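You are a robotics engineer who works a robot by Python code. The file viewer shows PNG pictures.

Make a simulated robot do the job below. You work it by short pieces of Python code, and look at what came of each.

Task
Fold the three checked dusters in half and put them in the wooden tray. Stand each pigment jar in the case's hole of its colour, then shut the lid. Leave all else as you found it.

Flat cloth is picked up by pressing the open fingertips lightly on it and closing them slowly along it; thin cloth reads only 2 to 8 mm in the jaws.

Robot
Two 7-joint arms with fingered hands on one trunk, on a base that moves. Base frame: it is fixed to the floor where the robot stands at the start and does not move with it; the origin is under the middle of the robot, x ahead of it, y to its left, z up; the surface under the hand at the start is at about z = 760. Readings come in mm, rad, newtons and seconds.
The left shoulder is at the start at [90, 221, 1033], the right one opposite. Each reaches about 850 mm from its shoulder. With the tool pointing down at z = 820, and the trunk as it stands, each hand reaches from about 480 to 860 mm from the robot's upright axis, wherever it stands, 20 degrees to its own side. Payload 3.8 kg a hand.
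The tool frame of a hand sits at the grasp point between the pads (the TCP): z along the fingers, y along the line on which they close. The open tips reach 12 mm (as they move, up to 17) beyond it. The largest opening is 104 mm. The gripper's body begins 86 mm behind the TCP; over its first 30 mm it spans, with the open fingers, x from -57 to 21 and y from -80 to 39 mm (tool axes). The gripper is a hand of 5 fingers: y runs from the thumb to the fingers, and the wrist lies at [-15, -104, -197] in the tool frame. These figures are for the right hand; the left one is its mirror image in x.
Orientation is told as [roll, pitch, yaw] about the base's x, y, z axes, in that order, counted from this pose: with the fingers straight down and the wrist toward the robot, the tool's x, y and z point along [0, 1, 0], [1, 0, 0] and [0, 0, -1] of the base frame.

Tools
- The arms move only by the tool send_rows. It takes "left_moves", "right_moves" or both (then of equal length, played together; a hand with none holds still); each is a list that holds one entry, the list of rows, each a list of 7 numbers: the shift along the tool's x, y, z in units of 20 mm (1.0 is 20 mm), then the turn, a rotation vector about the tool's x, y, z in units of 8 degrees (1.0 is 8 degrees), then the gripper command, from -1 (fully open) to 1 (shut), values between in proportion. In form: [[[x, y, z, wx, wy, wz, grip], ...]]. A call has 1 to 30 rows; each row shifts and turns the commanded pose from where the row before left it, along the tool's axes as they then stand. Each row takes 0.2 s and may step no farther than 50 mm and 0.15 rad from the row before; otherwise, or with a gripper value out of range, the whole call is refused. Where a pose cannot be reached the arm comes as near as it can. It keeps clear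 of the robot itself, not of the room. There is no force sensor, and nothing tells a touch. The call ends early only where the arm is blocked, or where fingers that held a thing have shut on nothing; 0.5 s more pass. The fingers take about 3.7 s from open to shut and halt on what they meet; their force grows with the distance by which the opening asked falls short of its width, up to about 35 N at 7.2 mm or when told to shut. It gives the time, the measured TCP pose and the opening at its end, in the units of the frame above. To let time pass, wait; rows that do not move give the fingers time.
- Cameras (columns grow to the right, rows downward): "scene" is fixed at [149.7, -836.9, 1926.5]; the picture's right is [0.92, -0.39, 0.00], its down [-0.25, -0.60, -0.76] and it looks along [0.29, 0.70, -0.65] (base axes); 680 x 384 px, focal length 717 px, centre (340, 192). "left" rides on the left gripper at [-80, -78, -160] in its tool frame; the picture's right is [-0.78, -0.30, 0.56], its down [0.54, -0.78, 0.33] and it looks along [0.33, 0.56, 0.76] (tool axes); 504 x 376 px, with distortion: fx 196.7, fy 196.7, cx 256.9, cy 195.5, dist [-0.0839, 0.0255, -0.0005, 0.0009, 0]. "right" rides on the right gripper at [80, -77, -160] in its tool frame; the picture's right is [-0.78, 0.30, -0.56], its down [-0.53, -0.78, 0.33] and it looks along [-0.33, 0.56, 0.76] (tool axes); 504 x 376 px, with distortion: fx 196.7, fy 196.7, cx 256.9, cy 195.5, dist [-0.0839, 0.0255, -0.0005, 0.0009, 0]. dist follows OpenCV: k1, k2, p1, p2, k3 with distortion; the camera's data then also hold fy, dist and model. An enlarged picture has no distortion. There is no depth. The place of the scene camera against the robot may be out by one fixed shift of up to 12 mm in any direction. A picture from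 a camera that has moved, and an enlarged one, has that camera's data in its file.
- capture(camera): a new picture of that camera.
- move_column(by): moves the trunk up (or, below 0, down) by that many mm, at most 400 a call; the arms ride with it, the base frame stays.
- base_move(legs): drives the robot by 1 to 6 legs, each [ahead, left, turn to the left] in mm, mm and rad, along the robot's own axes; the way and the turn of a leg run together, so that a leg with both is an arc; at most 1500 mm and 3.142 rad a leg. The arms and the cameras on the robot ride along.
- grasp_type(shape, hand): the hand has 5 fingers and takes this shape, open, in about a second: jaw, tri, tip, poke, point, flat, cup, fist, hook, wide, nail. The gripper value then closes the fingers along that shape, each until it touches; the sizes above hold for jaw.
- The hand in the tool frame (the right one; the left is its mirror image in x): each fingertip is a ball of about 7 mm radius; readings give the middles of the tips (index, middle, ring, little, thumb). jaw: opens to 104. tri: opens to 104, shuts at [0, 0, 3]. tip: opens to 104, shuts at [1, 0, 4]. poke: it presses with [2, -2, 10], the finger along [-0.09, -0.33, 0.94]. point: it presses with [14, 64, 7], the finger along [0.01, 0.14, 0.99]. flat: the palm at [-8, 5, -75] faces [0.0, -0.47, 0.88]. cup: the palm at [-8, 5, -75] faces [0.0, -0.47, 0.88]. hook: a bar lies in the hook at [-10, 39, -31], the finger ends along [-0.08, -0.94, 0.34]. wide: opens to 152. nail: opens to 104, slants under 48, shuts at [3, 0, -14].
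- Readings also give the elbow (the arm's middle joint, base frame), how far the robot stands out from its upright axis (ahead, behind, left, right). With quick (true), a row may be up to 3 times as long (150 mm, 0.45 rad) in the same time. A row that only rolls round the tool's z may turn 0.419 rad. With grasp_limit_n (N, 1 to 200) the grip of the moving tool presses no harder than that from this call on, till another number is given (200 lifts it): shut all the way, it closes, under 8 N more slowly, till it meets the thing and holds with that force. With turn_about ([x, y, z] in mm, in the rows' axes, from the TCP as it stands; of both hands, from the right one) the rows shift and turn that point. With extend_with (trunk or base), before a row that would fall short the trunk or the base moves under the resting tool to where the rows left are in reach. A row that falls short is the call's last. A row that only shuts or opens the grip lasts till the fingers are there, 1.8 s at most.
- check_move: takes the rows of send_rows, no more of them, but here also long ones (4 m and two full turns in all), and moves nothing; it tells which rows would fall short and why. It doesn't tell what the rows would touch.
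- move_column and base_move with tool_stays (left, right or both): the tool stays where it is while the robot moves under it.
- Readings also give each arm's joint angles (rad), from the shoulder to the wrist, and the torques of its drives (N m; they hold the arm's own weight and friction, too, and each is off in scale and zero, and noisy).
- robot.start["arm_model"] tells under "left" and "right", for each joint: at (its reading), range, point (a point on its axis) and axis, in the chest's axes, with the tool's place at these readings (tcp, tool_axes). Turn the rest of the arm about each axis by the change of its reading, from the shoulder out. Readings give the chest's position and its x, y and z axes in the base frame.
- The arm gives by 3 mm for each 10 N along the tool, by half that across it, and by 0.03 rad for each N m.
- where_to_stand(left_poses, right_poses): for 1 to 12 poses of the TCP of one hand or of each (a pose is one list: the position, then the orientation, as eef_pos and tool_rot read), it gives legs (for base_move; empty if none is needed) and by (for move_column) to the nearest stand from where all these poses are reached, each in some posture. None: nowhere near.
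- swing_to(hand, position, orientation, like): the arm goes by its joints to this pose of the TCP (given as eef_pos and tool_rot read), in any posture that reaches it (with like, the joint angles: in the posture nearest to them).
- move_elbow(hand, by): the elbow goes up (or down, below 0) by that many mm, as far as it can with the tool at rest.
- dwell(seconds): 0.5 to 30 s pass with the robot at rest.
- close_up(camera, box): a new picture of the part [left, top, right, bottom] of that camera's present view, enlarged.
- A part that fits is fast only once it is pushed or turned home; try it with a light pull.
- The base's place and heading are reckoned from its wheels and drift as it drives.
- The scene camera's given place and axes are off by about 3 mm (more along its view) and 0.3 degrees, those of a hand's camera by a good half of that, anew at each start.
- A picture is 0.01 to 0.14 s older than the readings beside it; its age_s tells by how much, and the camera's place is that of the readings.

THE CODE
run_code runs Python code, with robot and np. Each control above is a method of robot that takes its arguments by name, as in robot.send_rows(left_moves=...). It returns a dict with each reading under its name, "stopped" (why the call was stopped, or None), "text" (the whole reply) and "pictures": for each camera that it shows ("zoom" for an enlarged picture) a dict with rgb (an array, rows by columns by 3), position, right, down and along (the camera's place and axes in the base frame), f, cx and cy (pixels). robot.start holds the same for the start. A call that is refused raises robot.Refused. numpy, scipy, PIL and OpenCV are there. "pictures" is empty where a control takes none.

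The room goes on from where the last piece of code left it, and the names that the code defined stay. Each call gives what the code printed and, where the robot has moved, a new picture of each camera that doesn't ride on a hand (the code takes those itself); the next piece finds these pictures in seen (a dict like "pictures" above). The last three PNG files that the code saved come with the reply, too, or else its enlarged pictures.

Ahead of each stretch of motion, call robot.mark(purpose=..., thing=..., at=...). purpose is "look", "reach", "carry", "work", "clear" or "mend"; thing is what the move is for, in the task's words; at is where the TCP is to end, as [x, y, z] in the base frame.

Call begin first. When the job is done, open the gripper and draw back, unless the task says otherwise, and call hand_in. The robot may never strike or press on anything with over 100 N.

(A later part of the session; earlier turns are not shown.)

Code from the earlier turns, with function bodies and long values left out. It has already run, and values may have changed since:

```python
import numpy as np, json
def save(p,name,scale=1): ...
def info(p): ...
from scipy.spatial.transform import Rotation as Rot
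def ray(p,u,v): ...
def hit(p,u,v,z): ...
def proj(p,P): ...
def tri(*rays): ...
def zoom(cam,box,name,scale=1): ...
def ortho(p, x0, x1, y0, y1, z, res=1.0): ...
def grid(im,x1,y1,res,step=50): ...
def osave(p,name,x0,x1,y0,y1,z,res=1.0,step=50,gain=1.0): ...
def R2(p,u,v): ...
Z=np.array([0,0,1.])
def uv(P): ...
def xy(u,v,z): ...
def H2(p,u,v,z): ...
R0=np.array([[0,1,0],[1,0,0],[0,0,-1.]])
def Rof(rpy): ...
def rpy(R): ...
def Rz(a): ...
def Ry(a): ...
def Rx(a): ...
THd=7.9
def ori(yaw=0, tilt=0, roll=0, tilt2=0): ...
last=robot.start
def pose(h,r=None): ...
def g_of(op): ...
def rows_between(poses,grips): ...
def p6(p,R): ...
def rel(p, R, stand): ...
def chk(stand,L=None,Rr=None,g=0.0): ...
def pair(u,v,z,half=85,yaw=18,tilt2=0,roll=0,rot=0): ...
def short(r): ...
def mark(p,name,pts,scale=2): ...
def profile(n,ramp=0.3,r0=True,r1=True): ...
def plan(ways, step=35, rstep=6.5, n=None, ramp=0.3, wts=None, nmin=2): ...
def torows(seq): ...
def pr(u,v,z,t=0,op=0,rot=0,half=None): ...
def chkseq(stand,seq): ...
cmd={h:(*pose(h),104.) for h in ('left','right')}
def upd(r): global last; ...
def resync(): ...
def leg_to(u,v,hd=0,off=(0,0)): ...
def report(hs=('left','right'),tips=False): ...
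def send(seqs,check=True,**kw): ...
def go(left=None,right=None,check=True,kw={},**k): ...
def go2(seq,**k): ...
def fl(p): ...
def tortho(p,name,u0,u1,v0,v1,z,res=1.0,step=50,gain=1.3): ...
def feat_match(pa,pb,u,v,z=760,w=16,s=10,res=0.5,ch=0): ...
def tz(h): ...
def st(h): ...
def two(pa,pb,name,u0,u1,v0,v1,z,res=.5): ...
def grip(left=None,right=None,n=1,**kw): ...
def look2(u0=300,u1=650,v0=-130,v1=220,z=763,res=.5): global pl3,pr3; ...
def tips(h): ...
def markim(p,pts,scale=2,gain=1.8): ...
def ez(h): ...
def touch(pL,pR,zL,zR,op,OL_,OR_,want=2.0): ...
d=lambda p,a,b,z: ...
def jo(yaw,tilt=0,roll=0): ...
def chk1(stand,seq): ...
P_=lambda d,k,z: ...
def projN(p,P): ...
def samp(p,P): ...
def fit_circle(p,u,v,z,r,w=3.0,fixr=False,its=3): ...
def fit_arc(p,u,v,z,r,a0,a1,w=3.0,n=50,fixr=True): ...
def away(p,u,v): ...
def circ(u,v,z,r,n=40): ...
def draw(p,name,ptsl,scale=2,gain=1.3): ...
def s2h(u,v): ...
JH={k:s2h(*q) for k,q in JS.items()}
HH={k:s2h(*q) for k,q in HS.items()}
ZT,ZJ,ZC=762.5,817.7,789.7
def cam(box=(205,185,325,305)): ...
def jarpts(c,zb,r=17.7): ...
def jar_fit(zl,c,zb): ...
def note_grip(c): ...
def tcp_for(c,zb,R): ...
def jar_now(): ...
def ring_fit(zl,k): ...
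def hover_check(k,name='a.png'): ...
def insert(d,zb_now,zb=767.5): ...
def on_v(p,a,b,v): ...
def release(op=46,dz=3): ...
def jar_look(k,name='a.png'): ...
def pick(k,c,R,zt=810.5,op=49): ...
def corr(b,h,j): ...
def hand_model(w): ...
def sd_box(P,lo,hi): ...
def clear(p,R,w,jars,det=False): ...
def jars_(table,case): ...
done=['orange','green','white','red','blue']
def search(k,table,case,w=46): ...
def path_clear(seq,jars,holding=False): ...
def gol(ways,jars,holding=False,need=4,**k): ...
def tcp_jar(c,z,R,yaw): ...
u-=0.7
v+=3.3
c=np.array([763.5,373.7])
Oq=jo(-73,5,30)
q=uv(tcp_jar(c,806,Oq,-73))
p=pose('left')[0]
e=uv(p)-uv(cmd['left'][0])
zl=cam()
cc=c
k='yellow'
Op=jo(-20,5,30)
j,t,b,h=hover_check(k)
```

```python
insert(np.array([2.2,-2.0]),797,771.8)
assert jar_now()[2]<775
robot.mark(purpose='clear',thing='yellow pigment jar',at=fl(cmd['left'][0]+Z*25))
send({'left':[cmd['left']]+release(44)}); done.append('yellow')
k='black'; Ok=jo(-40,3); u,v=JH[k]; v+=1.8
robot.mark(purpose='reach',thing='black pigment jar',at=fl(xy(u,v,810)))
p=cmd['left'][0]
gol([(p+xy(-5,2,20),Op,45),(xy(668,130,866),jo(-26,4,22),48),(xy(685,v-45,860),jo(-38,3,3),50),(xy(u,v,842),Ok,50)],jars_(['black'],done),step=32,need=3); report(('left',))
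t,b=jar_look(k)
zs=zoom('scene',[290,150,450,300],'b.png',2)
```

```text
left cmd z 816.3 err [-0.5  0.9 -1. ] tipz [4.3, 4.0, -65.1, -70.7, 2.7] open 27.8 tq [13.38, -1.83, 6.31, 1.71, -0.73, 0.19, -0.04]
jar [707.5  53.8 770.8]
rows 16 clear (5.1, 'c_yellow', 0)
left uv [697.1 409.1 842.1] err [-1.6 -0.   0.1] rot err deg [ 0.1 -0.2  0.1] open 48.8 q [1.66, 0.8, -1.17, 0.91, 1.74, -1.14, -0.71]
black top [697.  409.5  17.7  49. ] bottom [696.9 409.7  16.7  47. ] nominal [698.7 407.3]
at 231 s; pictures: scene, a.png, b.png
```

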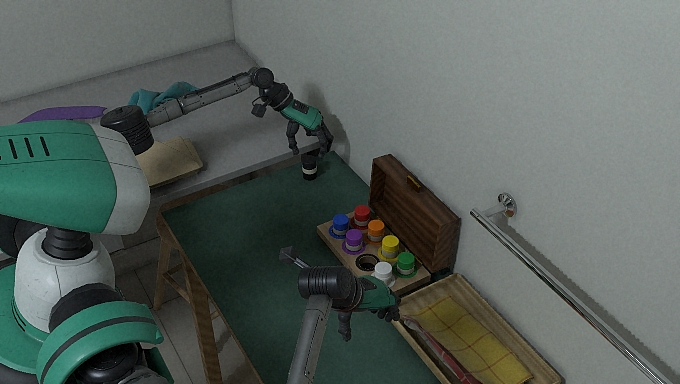

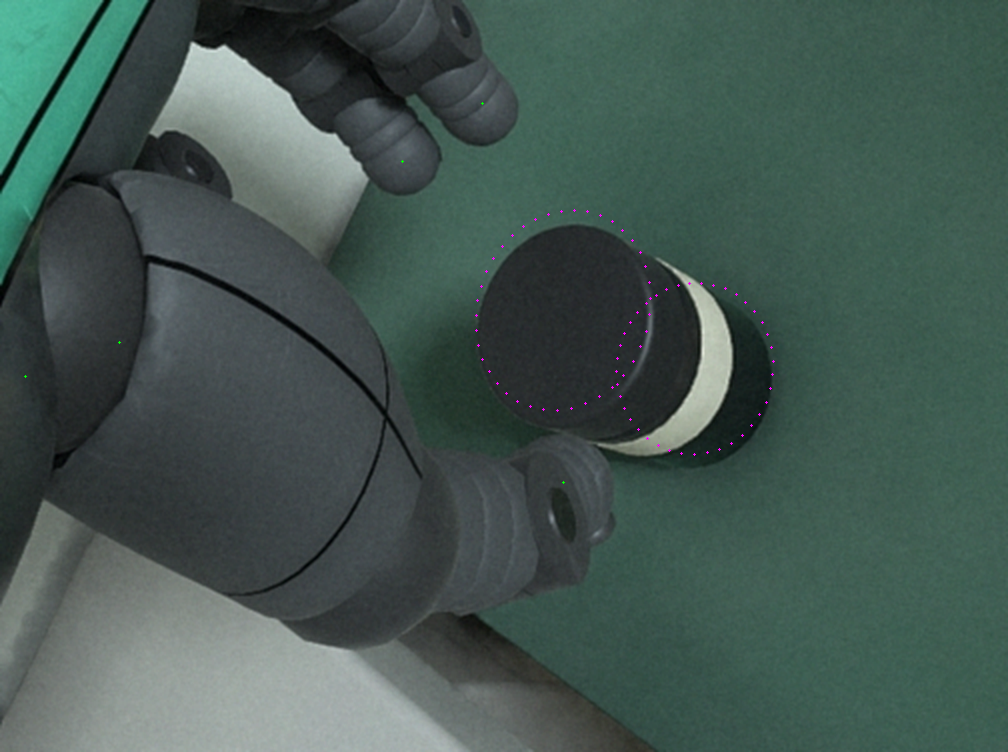

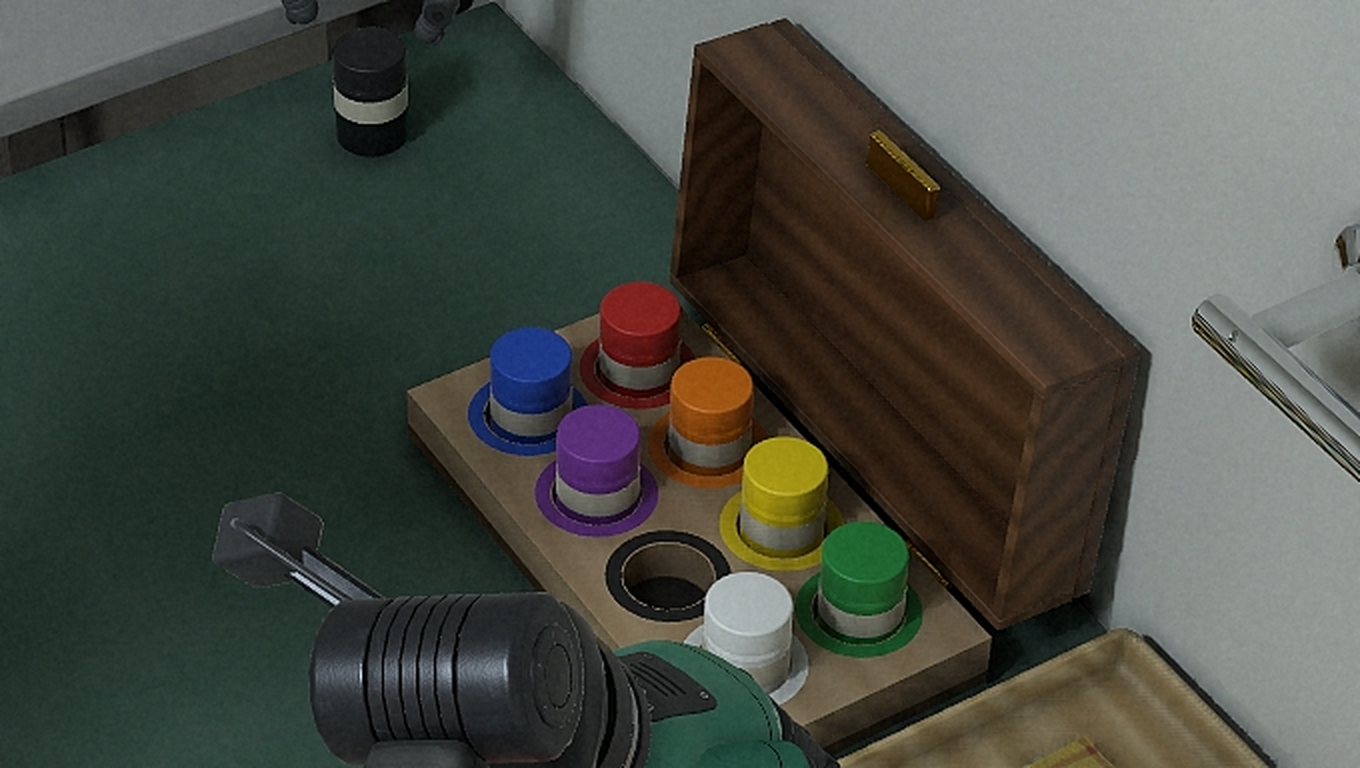

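```python
zl,cc=pick('black',t[:2],Ok,zt=811.5,op=47)
assert 24<last['left_opening']<36
k='black'; Op=jo(-46,3)
robot.mark(purpose='carry',thing='black pigment jar',at=fl(tcp_for(HH[k],771,Op)))
gol([(tcp_for(cc+[-2,-5],795,Ok),Ok,0),(tcp_for((670,290),836,jo(-42,3)),jo(-42,3),0),(tcp_for((648,125),842,jo(-45,3)),jo(-45,3),0),(tcp_for(HH[k]+[-1,8],834,Op),Op,0),(tcp_for(HH[k],812,Op),Op,0),(tcp_for(HH[k]+[0.7,-1],797,Op),Op,0)],jars_([],done),True,step=30); report(('left',))
j,t,b,h=hover_check(k)
zs=zoom('scene',[320,205,420,295],'b.png',2)
```

```text
rows 4 t 232.4
t 234.1
left uv [697.2 410.4 810.8] err [-1.4  0.8 -0.7] rot err deg [ 0.1 -0.1 -0. ] open 28.5 q [1.6, 0.79, -1.16, 0.9, 1.74, -1.09, -0.74]
   tips [[-8.8, 21.5, 4.2], [8.7, 19.7, 3.9], [25.0, -6.6, -61.2], [35.1, -8.6, -67.2], [-0.1, -24.2, 3.2]] 
   tq [12.84, 1.22, 6.56, 3.41, 0.35, 0.48, -0.05]
gripped [696.2 409.9  17.7  41. ] [696.3 410.5  16.7  45. ]
in tool [-0.4 -3.2 48.2]
rows 19 clear (np.float64(8.5), 'jar-c_purple', 14)
left uv [647.8  54.4 843.9] err [-1.1  0.6 -1.4] rot err deg [-0.1  0.2  0.1] open 25.5 q [1.73, 0.39, -1.37, 1.3, 1.35, -0.98, 0.1]
jar by pose [647.2  54.7 795.6] top [646.6  54.5  17.7  38. ] bottom [646.8  54.6  16.7  41. ] hole [648.7  54.2  26.9  74. ] nominal [647.4  54.9]
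at 238 s; pictures: scene, a.png, b.png
```

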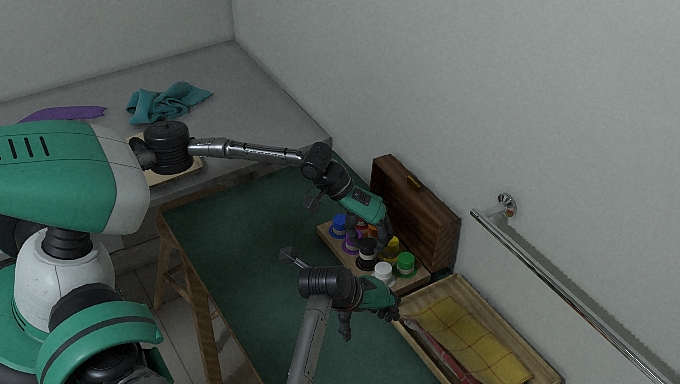

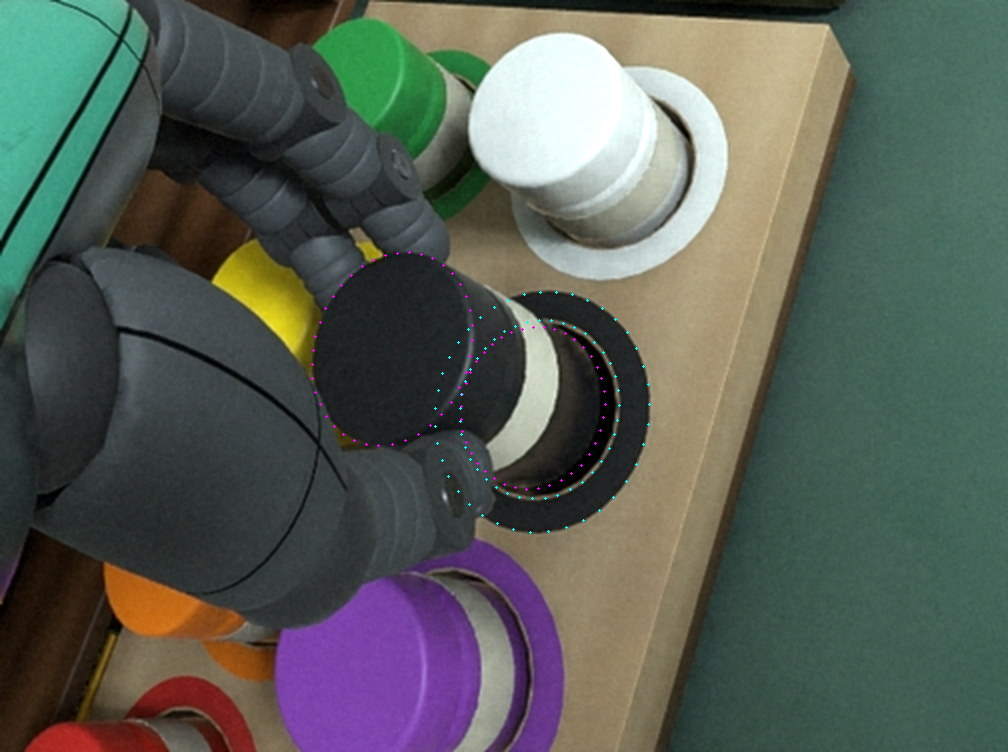

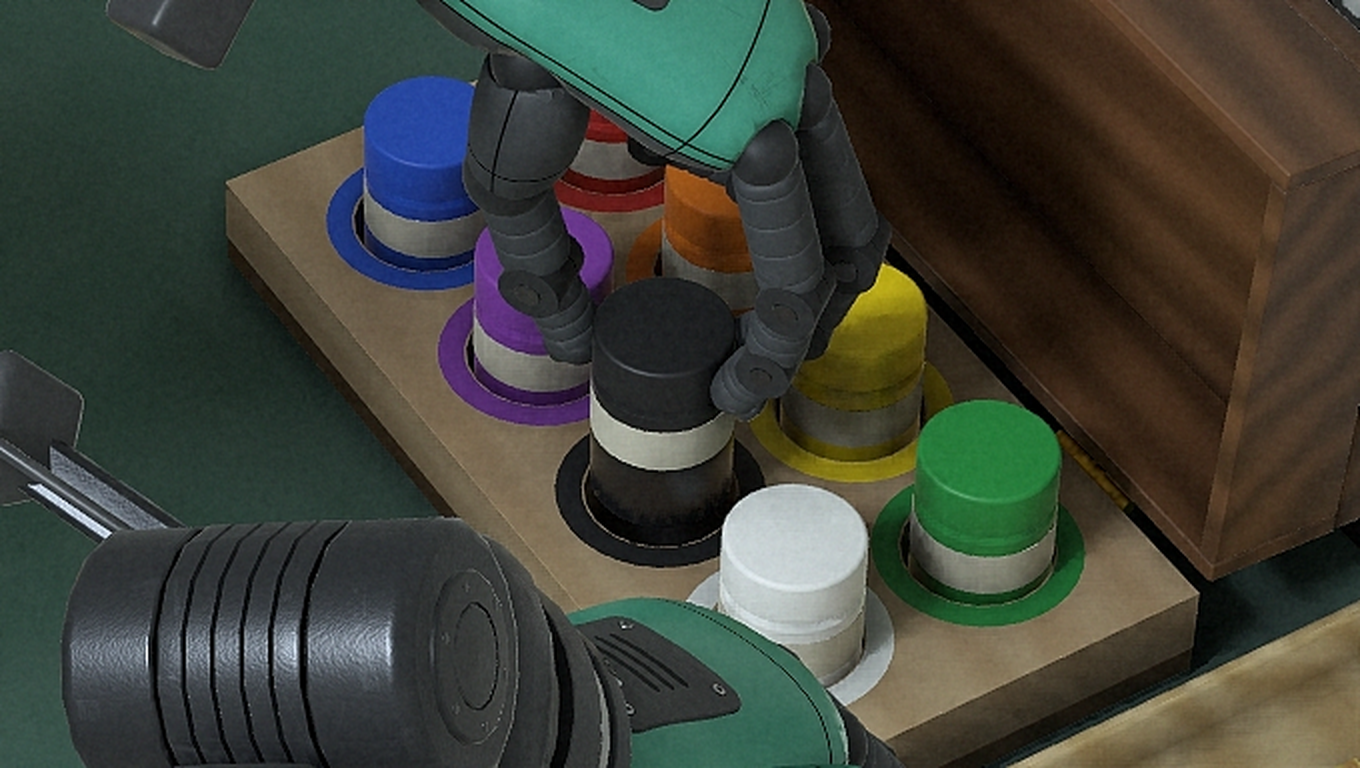

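```python
print(j,t,b,h, done)
print(cmd['left'][0], uv(cmd['left'][0]), cmd['left'][2])
print(jar_now())
```

```text
[647.2  54.7 795.6] [646.6  54.5  17.7  38. ] [646.8  54.6  16.7  41. ] [648.7  54.2  26.9  74. ] ['orange', 'green', 'white', 'red', 'blue', 'purple', 'yellow']
[635.4 142.4 845.3] [648.9  53.7 845.3] 0.0
[647.2  54.7 795.6]
at 238 s; pictures: none, as the robot has not moved
```

```python
insert(corr(b,h,j)*0.7,797,771.8)
print(jar_now())
if jar_now()[2]<775:
    p,R,_=cmd['left']
    robot.mark(purpose='clear',thing='black pigment jar',at=fl(p+Z*40))
    rel=release(43)
    q=rel[-1][0]
    rel+= [(q+Z*14,R,44),(q+Z*30,R,44)]
    ok=send({'left':[cmd['left']]+rel}); st('left')
    if ok: done.append('black')
print(uv(pose('left')[0]))
```

```text
left cmd z 820.1 err [-1.2  0.5  0.1] tipz [4.3, 5.3, -65.5, -70.2, 2.8] open 25.5 tq [12.19, -1.17, 7.78, 2.33, -0.03, 0.82, -0.1]
jar [648.5  54.2 771.9]
[648.5  54.2 771.9]
left cmd z 868.1 err [-1.4  0.2 -1.6] tipz [4.2, 3.9, -55.2, -61.9, 3.6] open 42.9 tq [13.49, -0.29, 8.42, 2.56, -0.07, 0.65, -0.03]
[648.8  53.6 866.5]
at 243 s; pictures: scene
```

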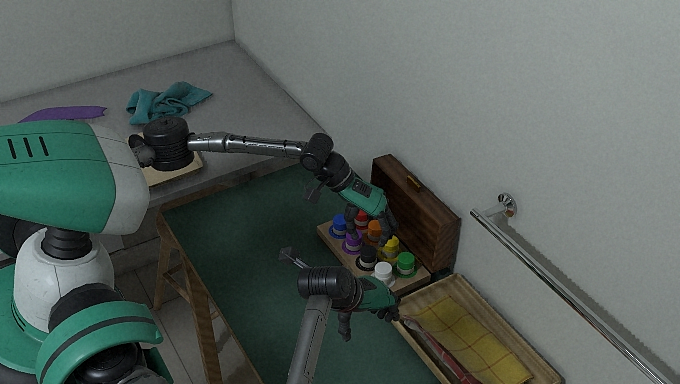

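```python
z1=zoom('scene',[300,140,480,310],'a.png',2)
r=robot.capture(camera='left'); pl=r['pictures']['left']
from PIL import Image
Image.fromarray(pl['rgb']).resize((1008,752),Image.LANCZOS).save('b.png')
r=robot.capture(camera='right'); pr=r['pictures']['right']
Image.fromarray(pr['rgb']).resize((1008,752),Image.LANCZOS).save('c.png')
```

```text
at 243 s; pictures: a.png, b.png, c.png
```

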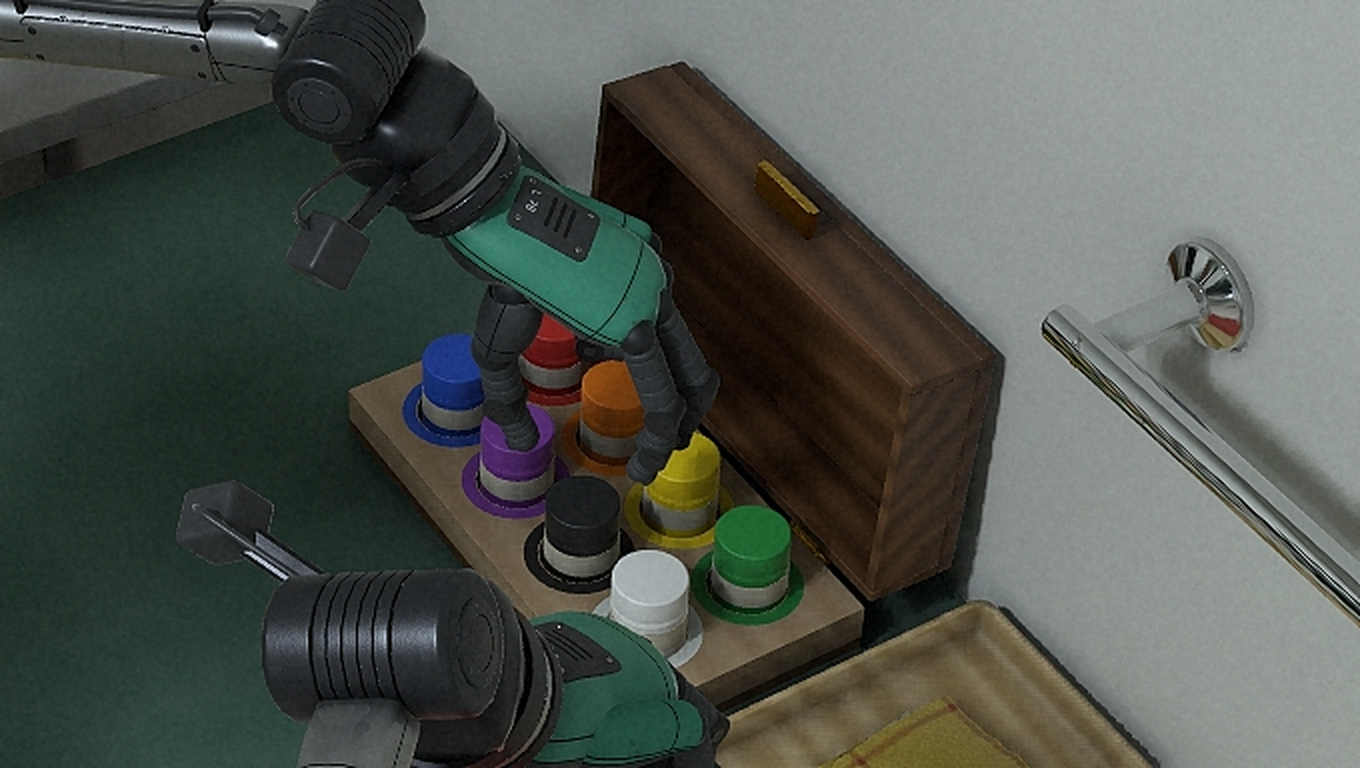

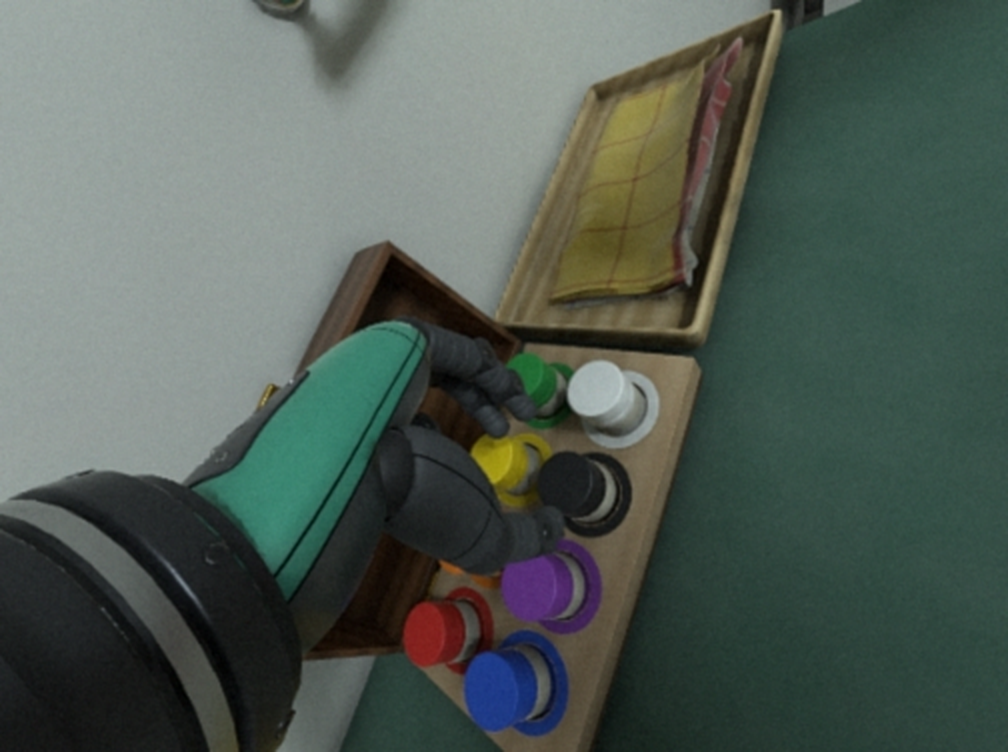

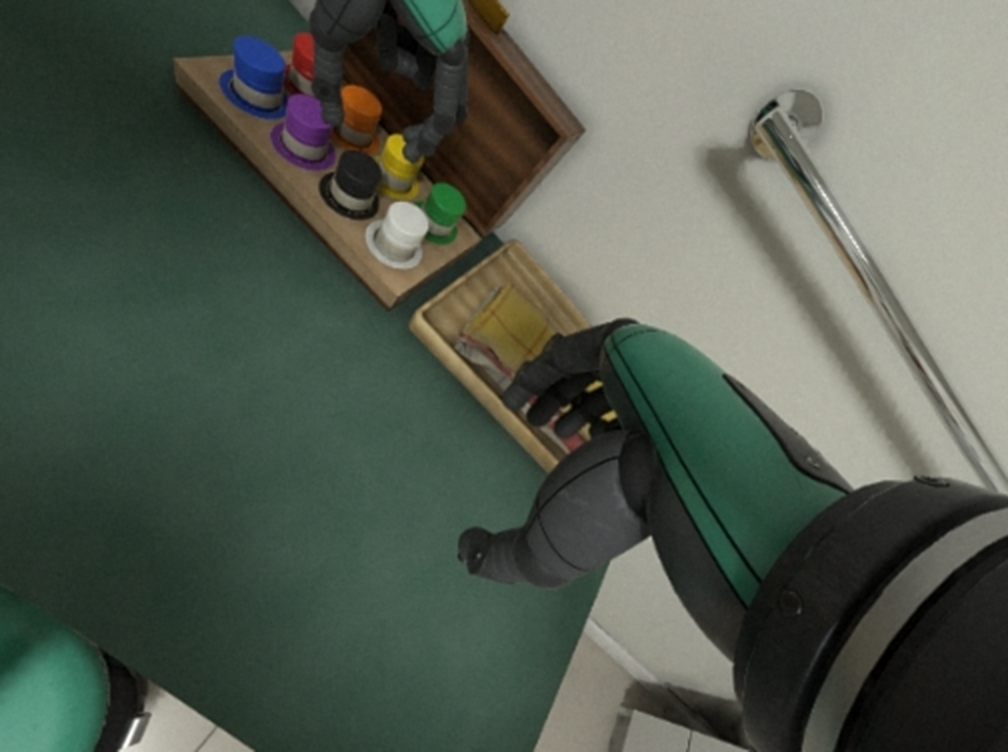

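```python
zt=zoom('scene',[385,155,465,200],'a.png',2)
zh=zoom('scene',[405,235,485,290],'b.png',2)
zr=zoom('right',[150,0,310,125],'c.png',2)
print(zt['rgb'].shape,zh['rgb'].shape,zr['rgb'].shape)
```

```text
(384, 680, 3) (384, 680, 3) (376, 504, 3)
at 243 s; pictures: a.png, b.png, c.png
```

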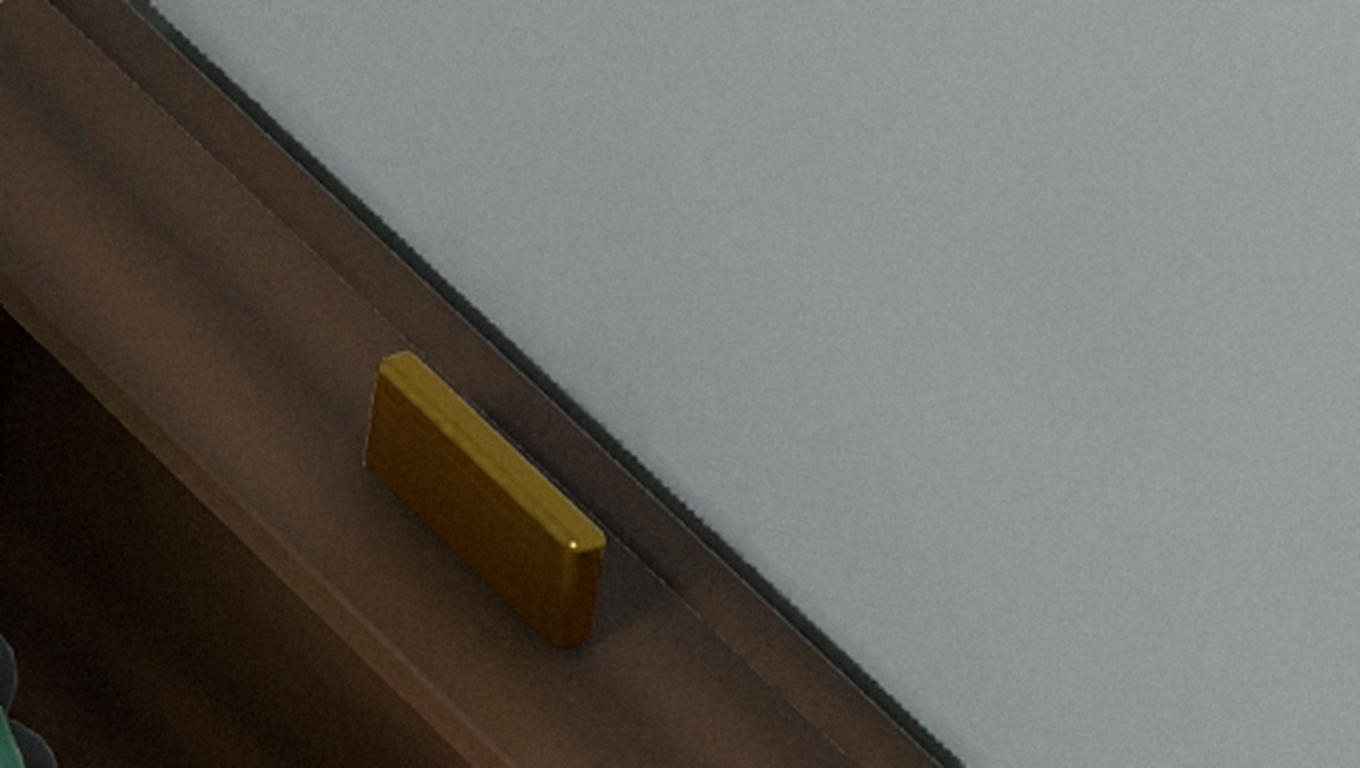

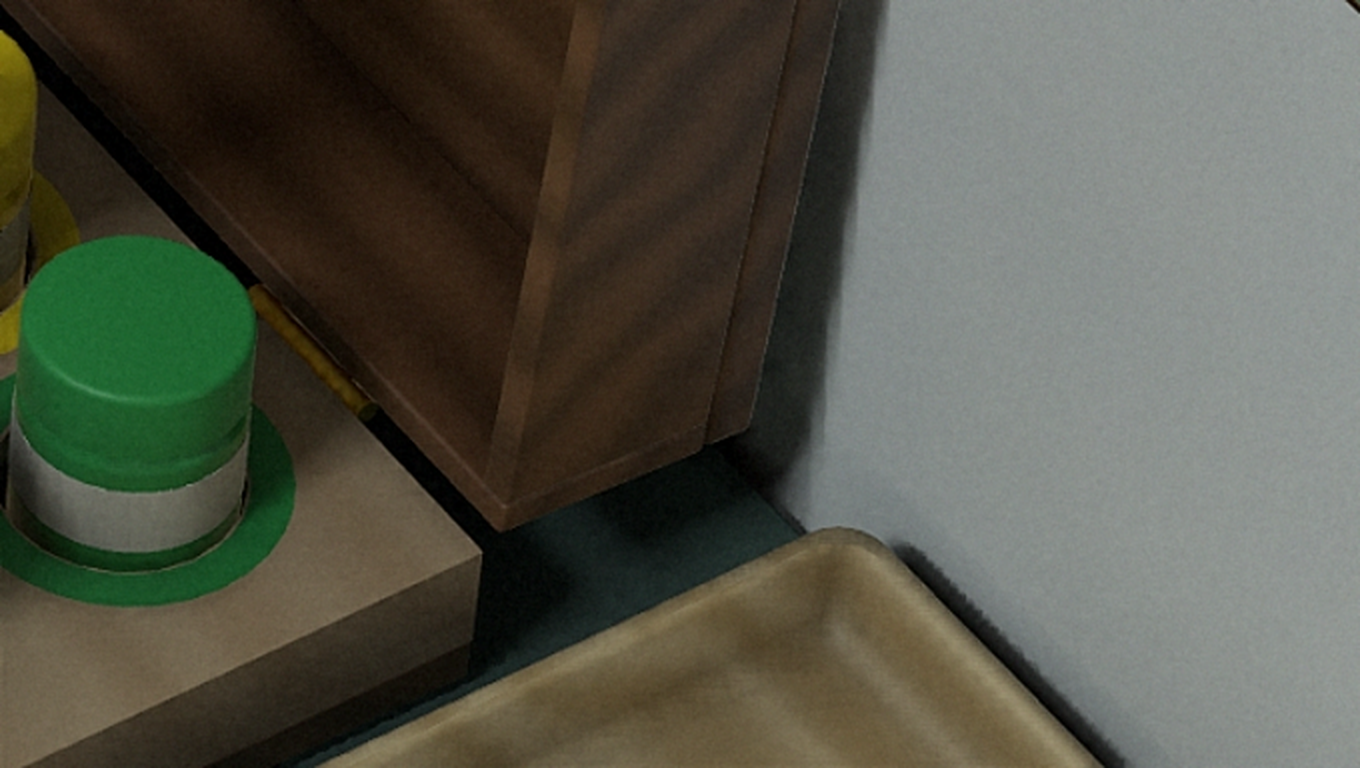

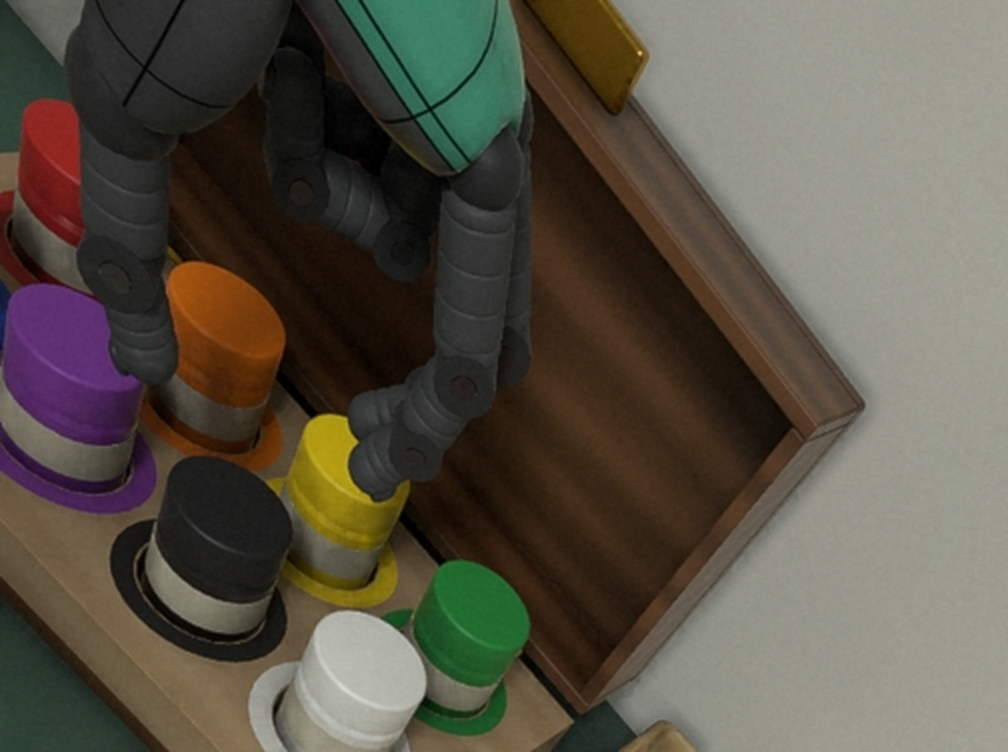

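```python
from scipy.optimize import least_squares
def lidpt(par,s,d,v,al=None):
    hu,hz,a=par['hu'],par['hz'],np.radians(par['a'] if al is None else al)
    es=np.array([-np.cos(a),0,np.sin(a)]); ed=np.array([np.sin(a),0,np.cos(a)])
    q=np.array([hu,v,hz])+s*es+d*ed
    # case yaw about its centre line
    k=np.radians(par['psi']); du,dv=q[0]-hu,q[1]-85
    return np.array([hu+du*np.cos(k)-dv*np.sin(k),85+du*np.sin(k)+dv*np.cos(k),q[2]])
names=['hu','a','psi','vl','vr','s0','L','D','g','tl','tr_','t0','t1','th','hv']
x0=[742,92,0,214,-44,1,138,50,1,108,60,24,31,18,-10]
ZT=787.0
def res(x,det=False):
    P=dict(zip(names,x)); P['hz']=ZT+P['g']*0+0.5
    g=P['g']
    obs=[(z1,(349,391),lidpt(P,P['L'],-0.5,P['vl'],0)),(zh,(483,553),lidpt(P,P['s0'],-0.5,P['vr'],0)),
     (zh,(503,531),lidpt(P,P['s0'],g,P['vr'])),(zh,(750,427),lidpt(P,P['s0'],P['D'],P['vr'])),
     (z1,(912,391),lidpt(P,P['L'],g,P['vr'])),(z1,(1003,357),lidpt(P,P['L'],P['D'],P['vr'])),
     (z1,(603,86),lidpt(P,P['L'],g,P['vl'])),(z1,(686,61),lidpt(P,P['L'],P['D'],P['vl'])),
     (zh,(367,410),lidpt(P,0,0,P['hv'])),
     (zt,(378,361),lidpt(P,P['L']+P['th'],P['t0'],P['tl'])),(zt,(408,348),lidpt(P,P['L']+P['th'],P['t1'],P['tl'])),
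     (zt,(608,538),lidpt(P,P['L']+P['th'],P['t1'],P['tr_'])),(zt,(574,553),lidpt(P,P['L']+P['th'],P['t0'],P['tr_'])),
     (zt,(363,466),lidpt(P,P['L'],P['t0'],P['tl'])),(zt,(561,653),lidpt(P,P['L'],P['t0'],P['tr_'])),(zt,(594,640),lidpt(P,P['L'],P['t1'],P['tr_']))]
    out=[]
    for pic,px,Q in obs:
        e=(proj(pic,xy(*Q))-np.array(px)/2)/pic['f']*1600
        out+=list(e)
    out.append((P['tl']+P['tr_']-P['vl']-P['vr'])*0.5)
    return np.array(out)
S=least_squares(res,x0); LP=dict(zip(names,S.x)); LP['hz']=ZT+0.5
print({k:round(v,1) for k,v in LP.items()}); print(np.round(S.fun,1))
for nm,a in [('open',None),('shut',0)]:
    print(nm,'tab root front',lidpt(LP,LP['L'],LP['t0'],(LP['tl']+LP['tr_'])/2,a),'tab end back',lidpt(LP,LP['L']+LP['th'],LP['t1'],(LP['tl']+LP['tr_'])/2,a),'lid back top',lidpt(LP,LP['L'],LP['D'],85,a))
# right camera check
for nm,px,ss in [('tab end back right',(652,55),(LP['L']+LP['th'],LP['t1'],LP['tr_'])),('tab root front right',(613,116),(LP['L'],LP['t0'],LP['tr_'])),('lid back top right',(866,404),(LP['L'],LP['D'],LP['vr'])),('rim top right',(815,432),(LP['L'],LP['g'],LP['vr'])),('rim bottom right',(583,714),(LP['s0'],LP['g'],LP['vr']))]:
    print(nm,px,proj(zr,xy(*(lidpt(LP,*ss)+[7.5,.5,2.7])))*2)
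```

```text
{'hu': np.float64(739.0), 'a': np.float64(94.4), 'psi': np.float64(0.3), 'vl': np.float64(211.5), 'vr': np.float64(-45.6), 's0': np.float64(2.5), 'L': np.float64(137.6), 'D': np.float64(50.9), 'g': np.float64(0.4), 'tl': np.float64(105.8), 'tr_': np.float64(62.6), 't0': np.float64(19.1), 't1': np.float64(24.2), 'th': np.float64(17.1), 'hv': np.float64(-12.1), 'hz': 787.5}
[ 0.6 -0.3 -0.4  0.4 -0.7  0.5  1.1  0.2  0.7 -1.2 -0.9 -0.7 -0.4 -0.2 -0.4 -0.4 -0.1  0.1  0.1  0.1  0.4  0.4  0.3  0.1  0.4 -0.4 -0.1  0.2 -0.2  0.5 -0.3
  0.7  1.3]
open tab root front [768.4  84.4 923.3] tab end back [774.8  84.4 939.9] lid back top [800.1  85.3 920.8]
shut tab root front [601.4  83.6 806.6] tab end back [584.3  83.5 811.7] lid back top [601.4  84.3 838.4]
tab end back right (652, 55) [643.5  55.6]
tab root front right (613, 116) [603.5 115.4]
lid back top right (866, 404) [863.  401.1]
rim top right (815, 432) [812.7 420.4]
rim bottom right (583, 714) [579.9 708.3]
at 243 s; pictures: none, as the robot has not moved
```

```python
OFF=np.array([7.5,.5,2.7])
def LW(s,d,v,al): return lidpt(LP,s,d,v,al)+OFF      # uv, left-hand frame
def lidc(Puv,al):
    a=np.radians(al); q=np.atleast_2d(Puv)-OFF-np.array([LP['hu'],0,LP['hz']])
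    return np.stack([-q[:,0]*np.cos(a)+q[:,2]*np.sin(a),q[:,0]*np.sin(a)+q[:,2]*np.cos(a),q[:,1]],1)
def Rrel(al,m,rho): return Rz(THd)@Ry(-(90-al))@Rx(-rho)@Ry(-m)@R0
def tip_model(w):
    yt=w/2+7.3; S=[]
    def chain(ps,tag):
        for (a,ra),(b_,rb) in zip(ps[:-1],ps[1:]):
            for f in np.linspace(0,1,6): S.append([*(np.array(a)*(1-f)+np.array(b_)*f),ra*(1-f)+rb*f,tag])
    chain([((-2,yt,4),7.3),((-4,yt+8,-11),8.5),((-7,yt*.6+25,-34),9),((-12,30,-82),11)],0)
    chain([((0,-yt,3.5),7.3),((0,-yt-12,-17),11),((0,-44,-49),14),((0,-48,-80),22)],1)
    chain([((10,-6,-55),8),((10,25,-38),9),((10,32,-85),11)],2)
    chain([((25,-6,-58),8),((27,25,-42),9),((28,30,-85),11)],2); chain([((36,-7,-63),8),((42,20,-50),9),((46,24,-88),11)],2)
    chain([((-4,18,-100),21),((37,14,-100),21)],3); chain([((-2,-30,-130),24),((35,-30,-130),24)],3)
    chain([((-84,-84,-170),22),((0,-70,-160),12)],4); chain([((15,-65,-150),40),((15,-104,-197),55)],5)
    return np.array(S)
WALL=807.0
def lclear(p,R,w,al):
    S=tip_model(w); P=(p+S[:,:3]@R.T)@Rz(THd); r=S[:,3]; tag=S[:,4]; C=lidc(P,al)
    lid=sd_box(C,(2.5,0,LP['vr']),(LP['L'],LP['D'],LP['vl']))-r
    tab=sd_box(C,(LP['L'],LP['t0'],LP['tr_']),(LP['L']+LP['th'],LP['t1'],LP['tl']))-r
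    return dict(wall=(WALL-P[:,0]-r).min(),table=(P[:,2]-760-r).min(),lid_f=lid[tag==0].min(),lid_t=lid[tag==1].min(),lid_rest=lid[tag>1].min(),tab=tab.min(),
        case=(sd_box(P,(609,-45,760),(745,212,790))-r).min(),jars=(sd_box(P,(628,-25,760),(728,192,828))-r).min())
VC=(LP['tl']+LP['tr_'])/2; DC=(LP['t0']+LP['t1'])/2
def pinch_pose(al,R,smin=8.5,w=None):
    a=np.radians(al); es=xy(-np.cos(a),0,np.sin(a)); ed=xy(np.sin(a),0,np.cos(a))
    y=R[:,1]; D=(5.1+14.6)/(y@ed) if w is None else w+14.6
    f=np.array([-2,D/2,4.]); t_=np.array([0,-D/2,3.5]); mid=R@(f+t_)/2; off=(R@(f-t_))@es
    p=xy(*LW(LP['L']+smin+abs(off)/2,DC,VC,al))-mid
    return p,D-14.6,off
A0=LP['a']
for m,rho in [(26,38),(28,38),(30,42),(28,30)]:
    R=Rrel(A0,m,rho)
    for w in (16,None):
        p,w_,off=pinch_pose(A0,R,8,w); print('start',m,rho,'w %.1f off %.1f'%(w_,off),{k:round(x,1) for k,x in lclear(p,R,w_,A0).items()})
for m,rho in [(-33,38),(-35,42),(-36,48),(-38,50)]:
    R=Rrel(0,m,rho); p,w_,off=pinch_pose(0,R,8); print('end',m,rho,'w %.1f off %.1f'%(w_,off),{k:round(x,1) for k,x in lclear(p,R,w_,0).items()})
```

```text
start 26 38 w 16.0 off 11.4 {'wall': np.float64(1.1), 'table': np.float64(167.5), 'lid_f': np.float64(12.1), 'lid_t': np.float64(0.7), 'lid_rest': np.float64(23.2), 'tab': np.float64(4.0), 'case': np.float64(138.9), 'jars': np.float64(105.8)}
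start 26 38 w 7.3 off 8.4 {'wall': np.float64(3.7), 'table': np.float64(167.2), 'lid_f': np.float64(9.1), 'lid_t': np.float64(0.7), 'lid_rest': np.float64(21.7), 'tab': np.float64(0.1), 'case': np.float64(139.2), 'jars': np.float64(106.9)}
start 28 38 w 16.0 off 12.2 {'wall': np.float64(2.8), 'table': np.float64(167.5), 'lid_f': np.float64(12.9), 'lid_t': np.float64(0.7), 'lid_rest': np.float64(23.4), 'tab': np.float64(3.8), 'case': np.float64(138.9), 'jars': np.float64(105.9)}
start 28 38 w 7.7 off 9.1 {'wall': np.float64(5.2), 'table': np.float64(167.2), 'lid_f': np.float64(9.8), 'lid_t': np.float64(0.7), 'lid_rest': np.float64(21.9), 'tab': np.float64(0.1), 'case': np.float64(139.2), 'jars': np.float64(106.9)}
start 30 42 w 16.0 off 12.4 {'wall': np.float64(4.6), 'table': np.float64(167.5), 'lid_f': np.float64(13.1), 'lid_t': np.float64(0.7), 'lid_rest': np.float64(18.4), 'tab': np.float64(3.5), 'case': np.float64(138.9), 'jars': np.float64(105.9)}
start 30 42 w 8.1 off 9.5 {'wall': np.float64(6.8), 'table': np.float64(167.2), 'lid_f': np.float64(10.2), 'lid_t': np.float64(0.7), 'lid_rest': np.float64(17.0), 'tab': np.float64(0.1), 'case': np.float64(139.2), 'jars': np.float64(106.7)}
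start 28 30 w 16.0 off 13.1 {'wall': np.float64(2.5), 'table': np.float64(167.5), 'lid_f': np.float64(13.8), 'lid_t': np.float64(0.7), 'lid_rest': np.float64(33.3), 'tab': np.float64(3.8), 'case': np.float64(138.9), 'jars': np.float64(105.9)}
start 28 30 w 7.7 off 9.7 {'wall': np.float64(4.9), 'table': np.float64(167.2), 'lid_f': np.float64(10.4), 'lid_t': np.float64(0.7), 'lid_rest': np.float64(31.6), 'tab': np.float64(0.1), 'case': np.float64(139.2), 'jars': np.float64(106.9)}
end -33 38 w 8.9 off -9.2 {'wall': np.float64(198.8), 'table': np.float64(18.9), 'lid_f': np.float64(0.7), 'lid_t': np.float64(9.9), 'lid_rest': np.float64(12.3), 'tab': np.float64(-0.1), 'case': np.float64(13.8), 'jars': np.float64(19.8)}
end -35 42 w 9.4 off -9.2 {'wall': np.float64(197.2), 'table': np.float64(26.8), 'lid_f': np.float64(0.7), 'lid_t': np.float64(9.9), 'lid_rest': np.float64(10.7), 'tab': np.float64(-0.4), 'case': np.float64(13.8), 'jars': np.float64(19.8)}
end -36 48 w 9.8 off -8.4 {'wall': np.float64(190.6), 'table': np.float64(30.7), 'lid_f': np.float64(0.7), 'lid_t': np.float64(9.1), 'lid_rest': np.float64(7.9), 'tab': np.float64(-0.9), 'case': np.float64(13.2), 'jars': np.float64(19.8)}
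end -38 50 w 10.4 off -8.6 {'wall': np.float64(187.8), 'table': np.float64(34.3), 'lid_f': np.float64(0.7), 'lid_t': np.float64(9.3), 'lid_rest': np.float64(7.5), 'tab': np.float64(-1.1), 'case': np.float64(13.4), 'jars': np.float64(19.8)}
at 243 s; pictures: none, as the robot has not moved
```

```python
M0,M1,RHO=29,-36,45
def arcR(al): return Rrel(al,M1+(M0-M1)*al/A0,RHO)
Rs=arcR(A0); pg,_,_=pinch_pose(A0,Rs,8,16)
pre=pg+xy(-8,3,24)
p0,R0c,_=cmd['left']
def slerp(Ra,Rb,f): return Rot.from_rotvec(Rot.from_matrix(Rb@Ra.T).as_rotvec()*f).as_matrix()@Ra
ways=[(xy(668,70,935),slerp(R0c,Rs,0.35),70),(xy(725,82,968),slerp(R0c,Rs,0.8),36),(pre,Rs,16)]
s=plan({'left':[(p0,R0c,104)]+ways},step=25,rstep=5.5)
print(len(s['left'])-1,uv(pg),uv(pre))
for q in s['left']: print(uv(q[0]),round(q[2]),{k:round(float(x)) for k,x in lclear(*q,A0).items() if x<40})
seq=[(q[0],q[1]) for q in ways]+[(pg,Rs)]+[(pinch_pose(al,arcR(al))[0],arcR(al)) for al in np.linspace(A0,0,12)]
r=robot.check_move(left_moves=[rows_between([pose('left')]+seq,[0]*len(seq))]); print(r['text'][:1500])
```

```text
18 [777.8  87.9 941.3] [769.8  90.9 965.3]
[650.2  53.4 868.1] 104 {'jars': 31}
[650.4  54.  870.6] 103 {'jars': 33}
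[651.2  55.7 877.7] 100 {'jars': 38}
[652.7  58.1 888.7] 96 {}
[655.4  61.2 901.8] 90 {}
[659.2  64.3 915.2] 83 {}
[663.7  67.4 926.9] 76 {}
[668.6  70.3 935.9] 69 {}
[674.4  72.7 943.5] 64 {}
[681.8  74.6 950.8] 59 {}
[690.4  76.2 957.2] 53 {}
[700.2  77.7 962.5] 48 {}
[710.9  79.4 966.2] 43 {}
[722.3  81.5 967.9] 37 {'tab': 35}
[734.9  84.  967.9] 31 {'wall': 39, 'lid_f': 38, 'tab': 29}
[748.2  86.7 967.5] 25 {'wall': 29, 'lid_f': 38, 'lid_t': 33, 'tab': 23}
[759.7  88.9 966.6] 20 {'wall': 20, 'lid_f': 37, 'lid_t': 27, 'tab': 20}
[767.2  90.4 965.7] 17 {'wall': 14, 'lid_f': 36, 'lid_t': 24, 'lid_rest': 39, 'tab': 19}
[769.8  90.9 965.3] 16 {'wall': 12, 'lid_f': 36, 'lid_t': 24, 'lid_rest': 38, 'tab': 18}
every row is in reach
left fingertips at the last pose, as now bent (base frame): [[588.0, 149.0, 836.0], [598.0, 163.0, 836.0], [553.0, 217.0, 841.0], [555.0, 231.0, 845.0], [564.0, 177.0, 789.0]]
at 243 s; pictures: scene
```

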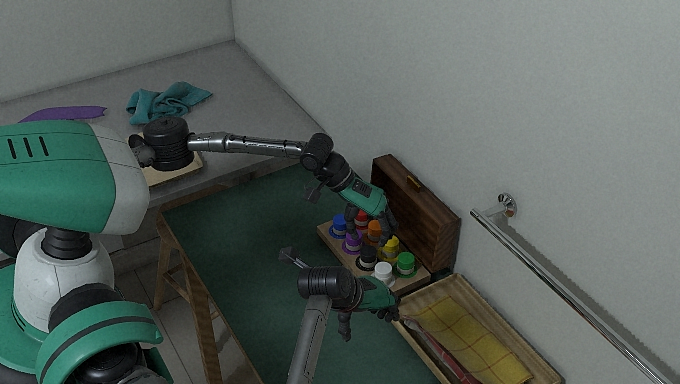

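```python
robot.mark(purpose='reach',thing="case's lid",at=fl(pg))
r=robot.grasp_type(shape='tip',hand='left'); upd(r)
print(last['left_opening'],last['left_fingertips'],uv(pose('left')[0]),r.get('stopped'))
cmd['left']=(cmd['left'][0],cmd['left'][1],104)
ok=go(left=ways,step=25,rstep=5.5)
report(('left',),True)
zs=zoom('scene',[365,125,475,187],'a.png',2)
zl=zoom('left',[195,175,335,280],'b.png',2)
zr=zoom('right',[170,0,290,90],'c.png',2)
```

```text
97.7 [[0.5, 57.9, 1.7], [8.9, -3.6, -43.3], [25.4, -7.9, -55.2], [37.6, -7.7, -61.9], [0.4, -59.4, 2.2]] [649.   54.  866.5] None
rows 18 t 248.2
left uv [768.4  91.9 964. ] err [-1.4  0.9 -1.3] rot err deg [-0.   0.1  0.1] open 19.2 q [1.63, 0.44, -1.16, 1.31, 0.61, -0.77, 1.55]
   tips [[-1.0, 14.2, 3.9], [8.8, -3.7, -47.4], [25.4, -6.6, -55.7], [35.9, -8.1, -62.4], [0.3, -15.6, 2.1]] 
   tq [13.32, -0.73, 7.47, 3.88, -0.41, 0.71, -0.06]
at 248 s; pictures: scene, a.png, b.png, c.png
```

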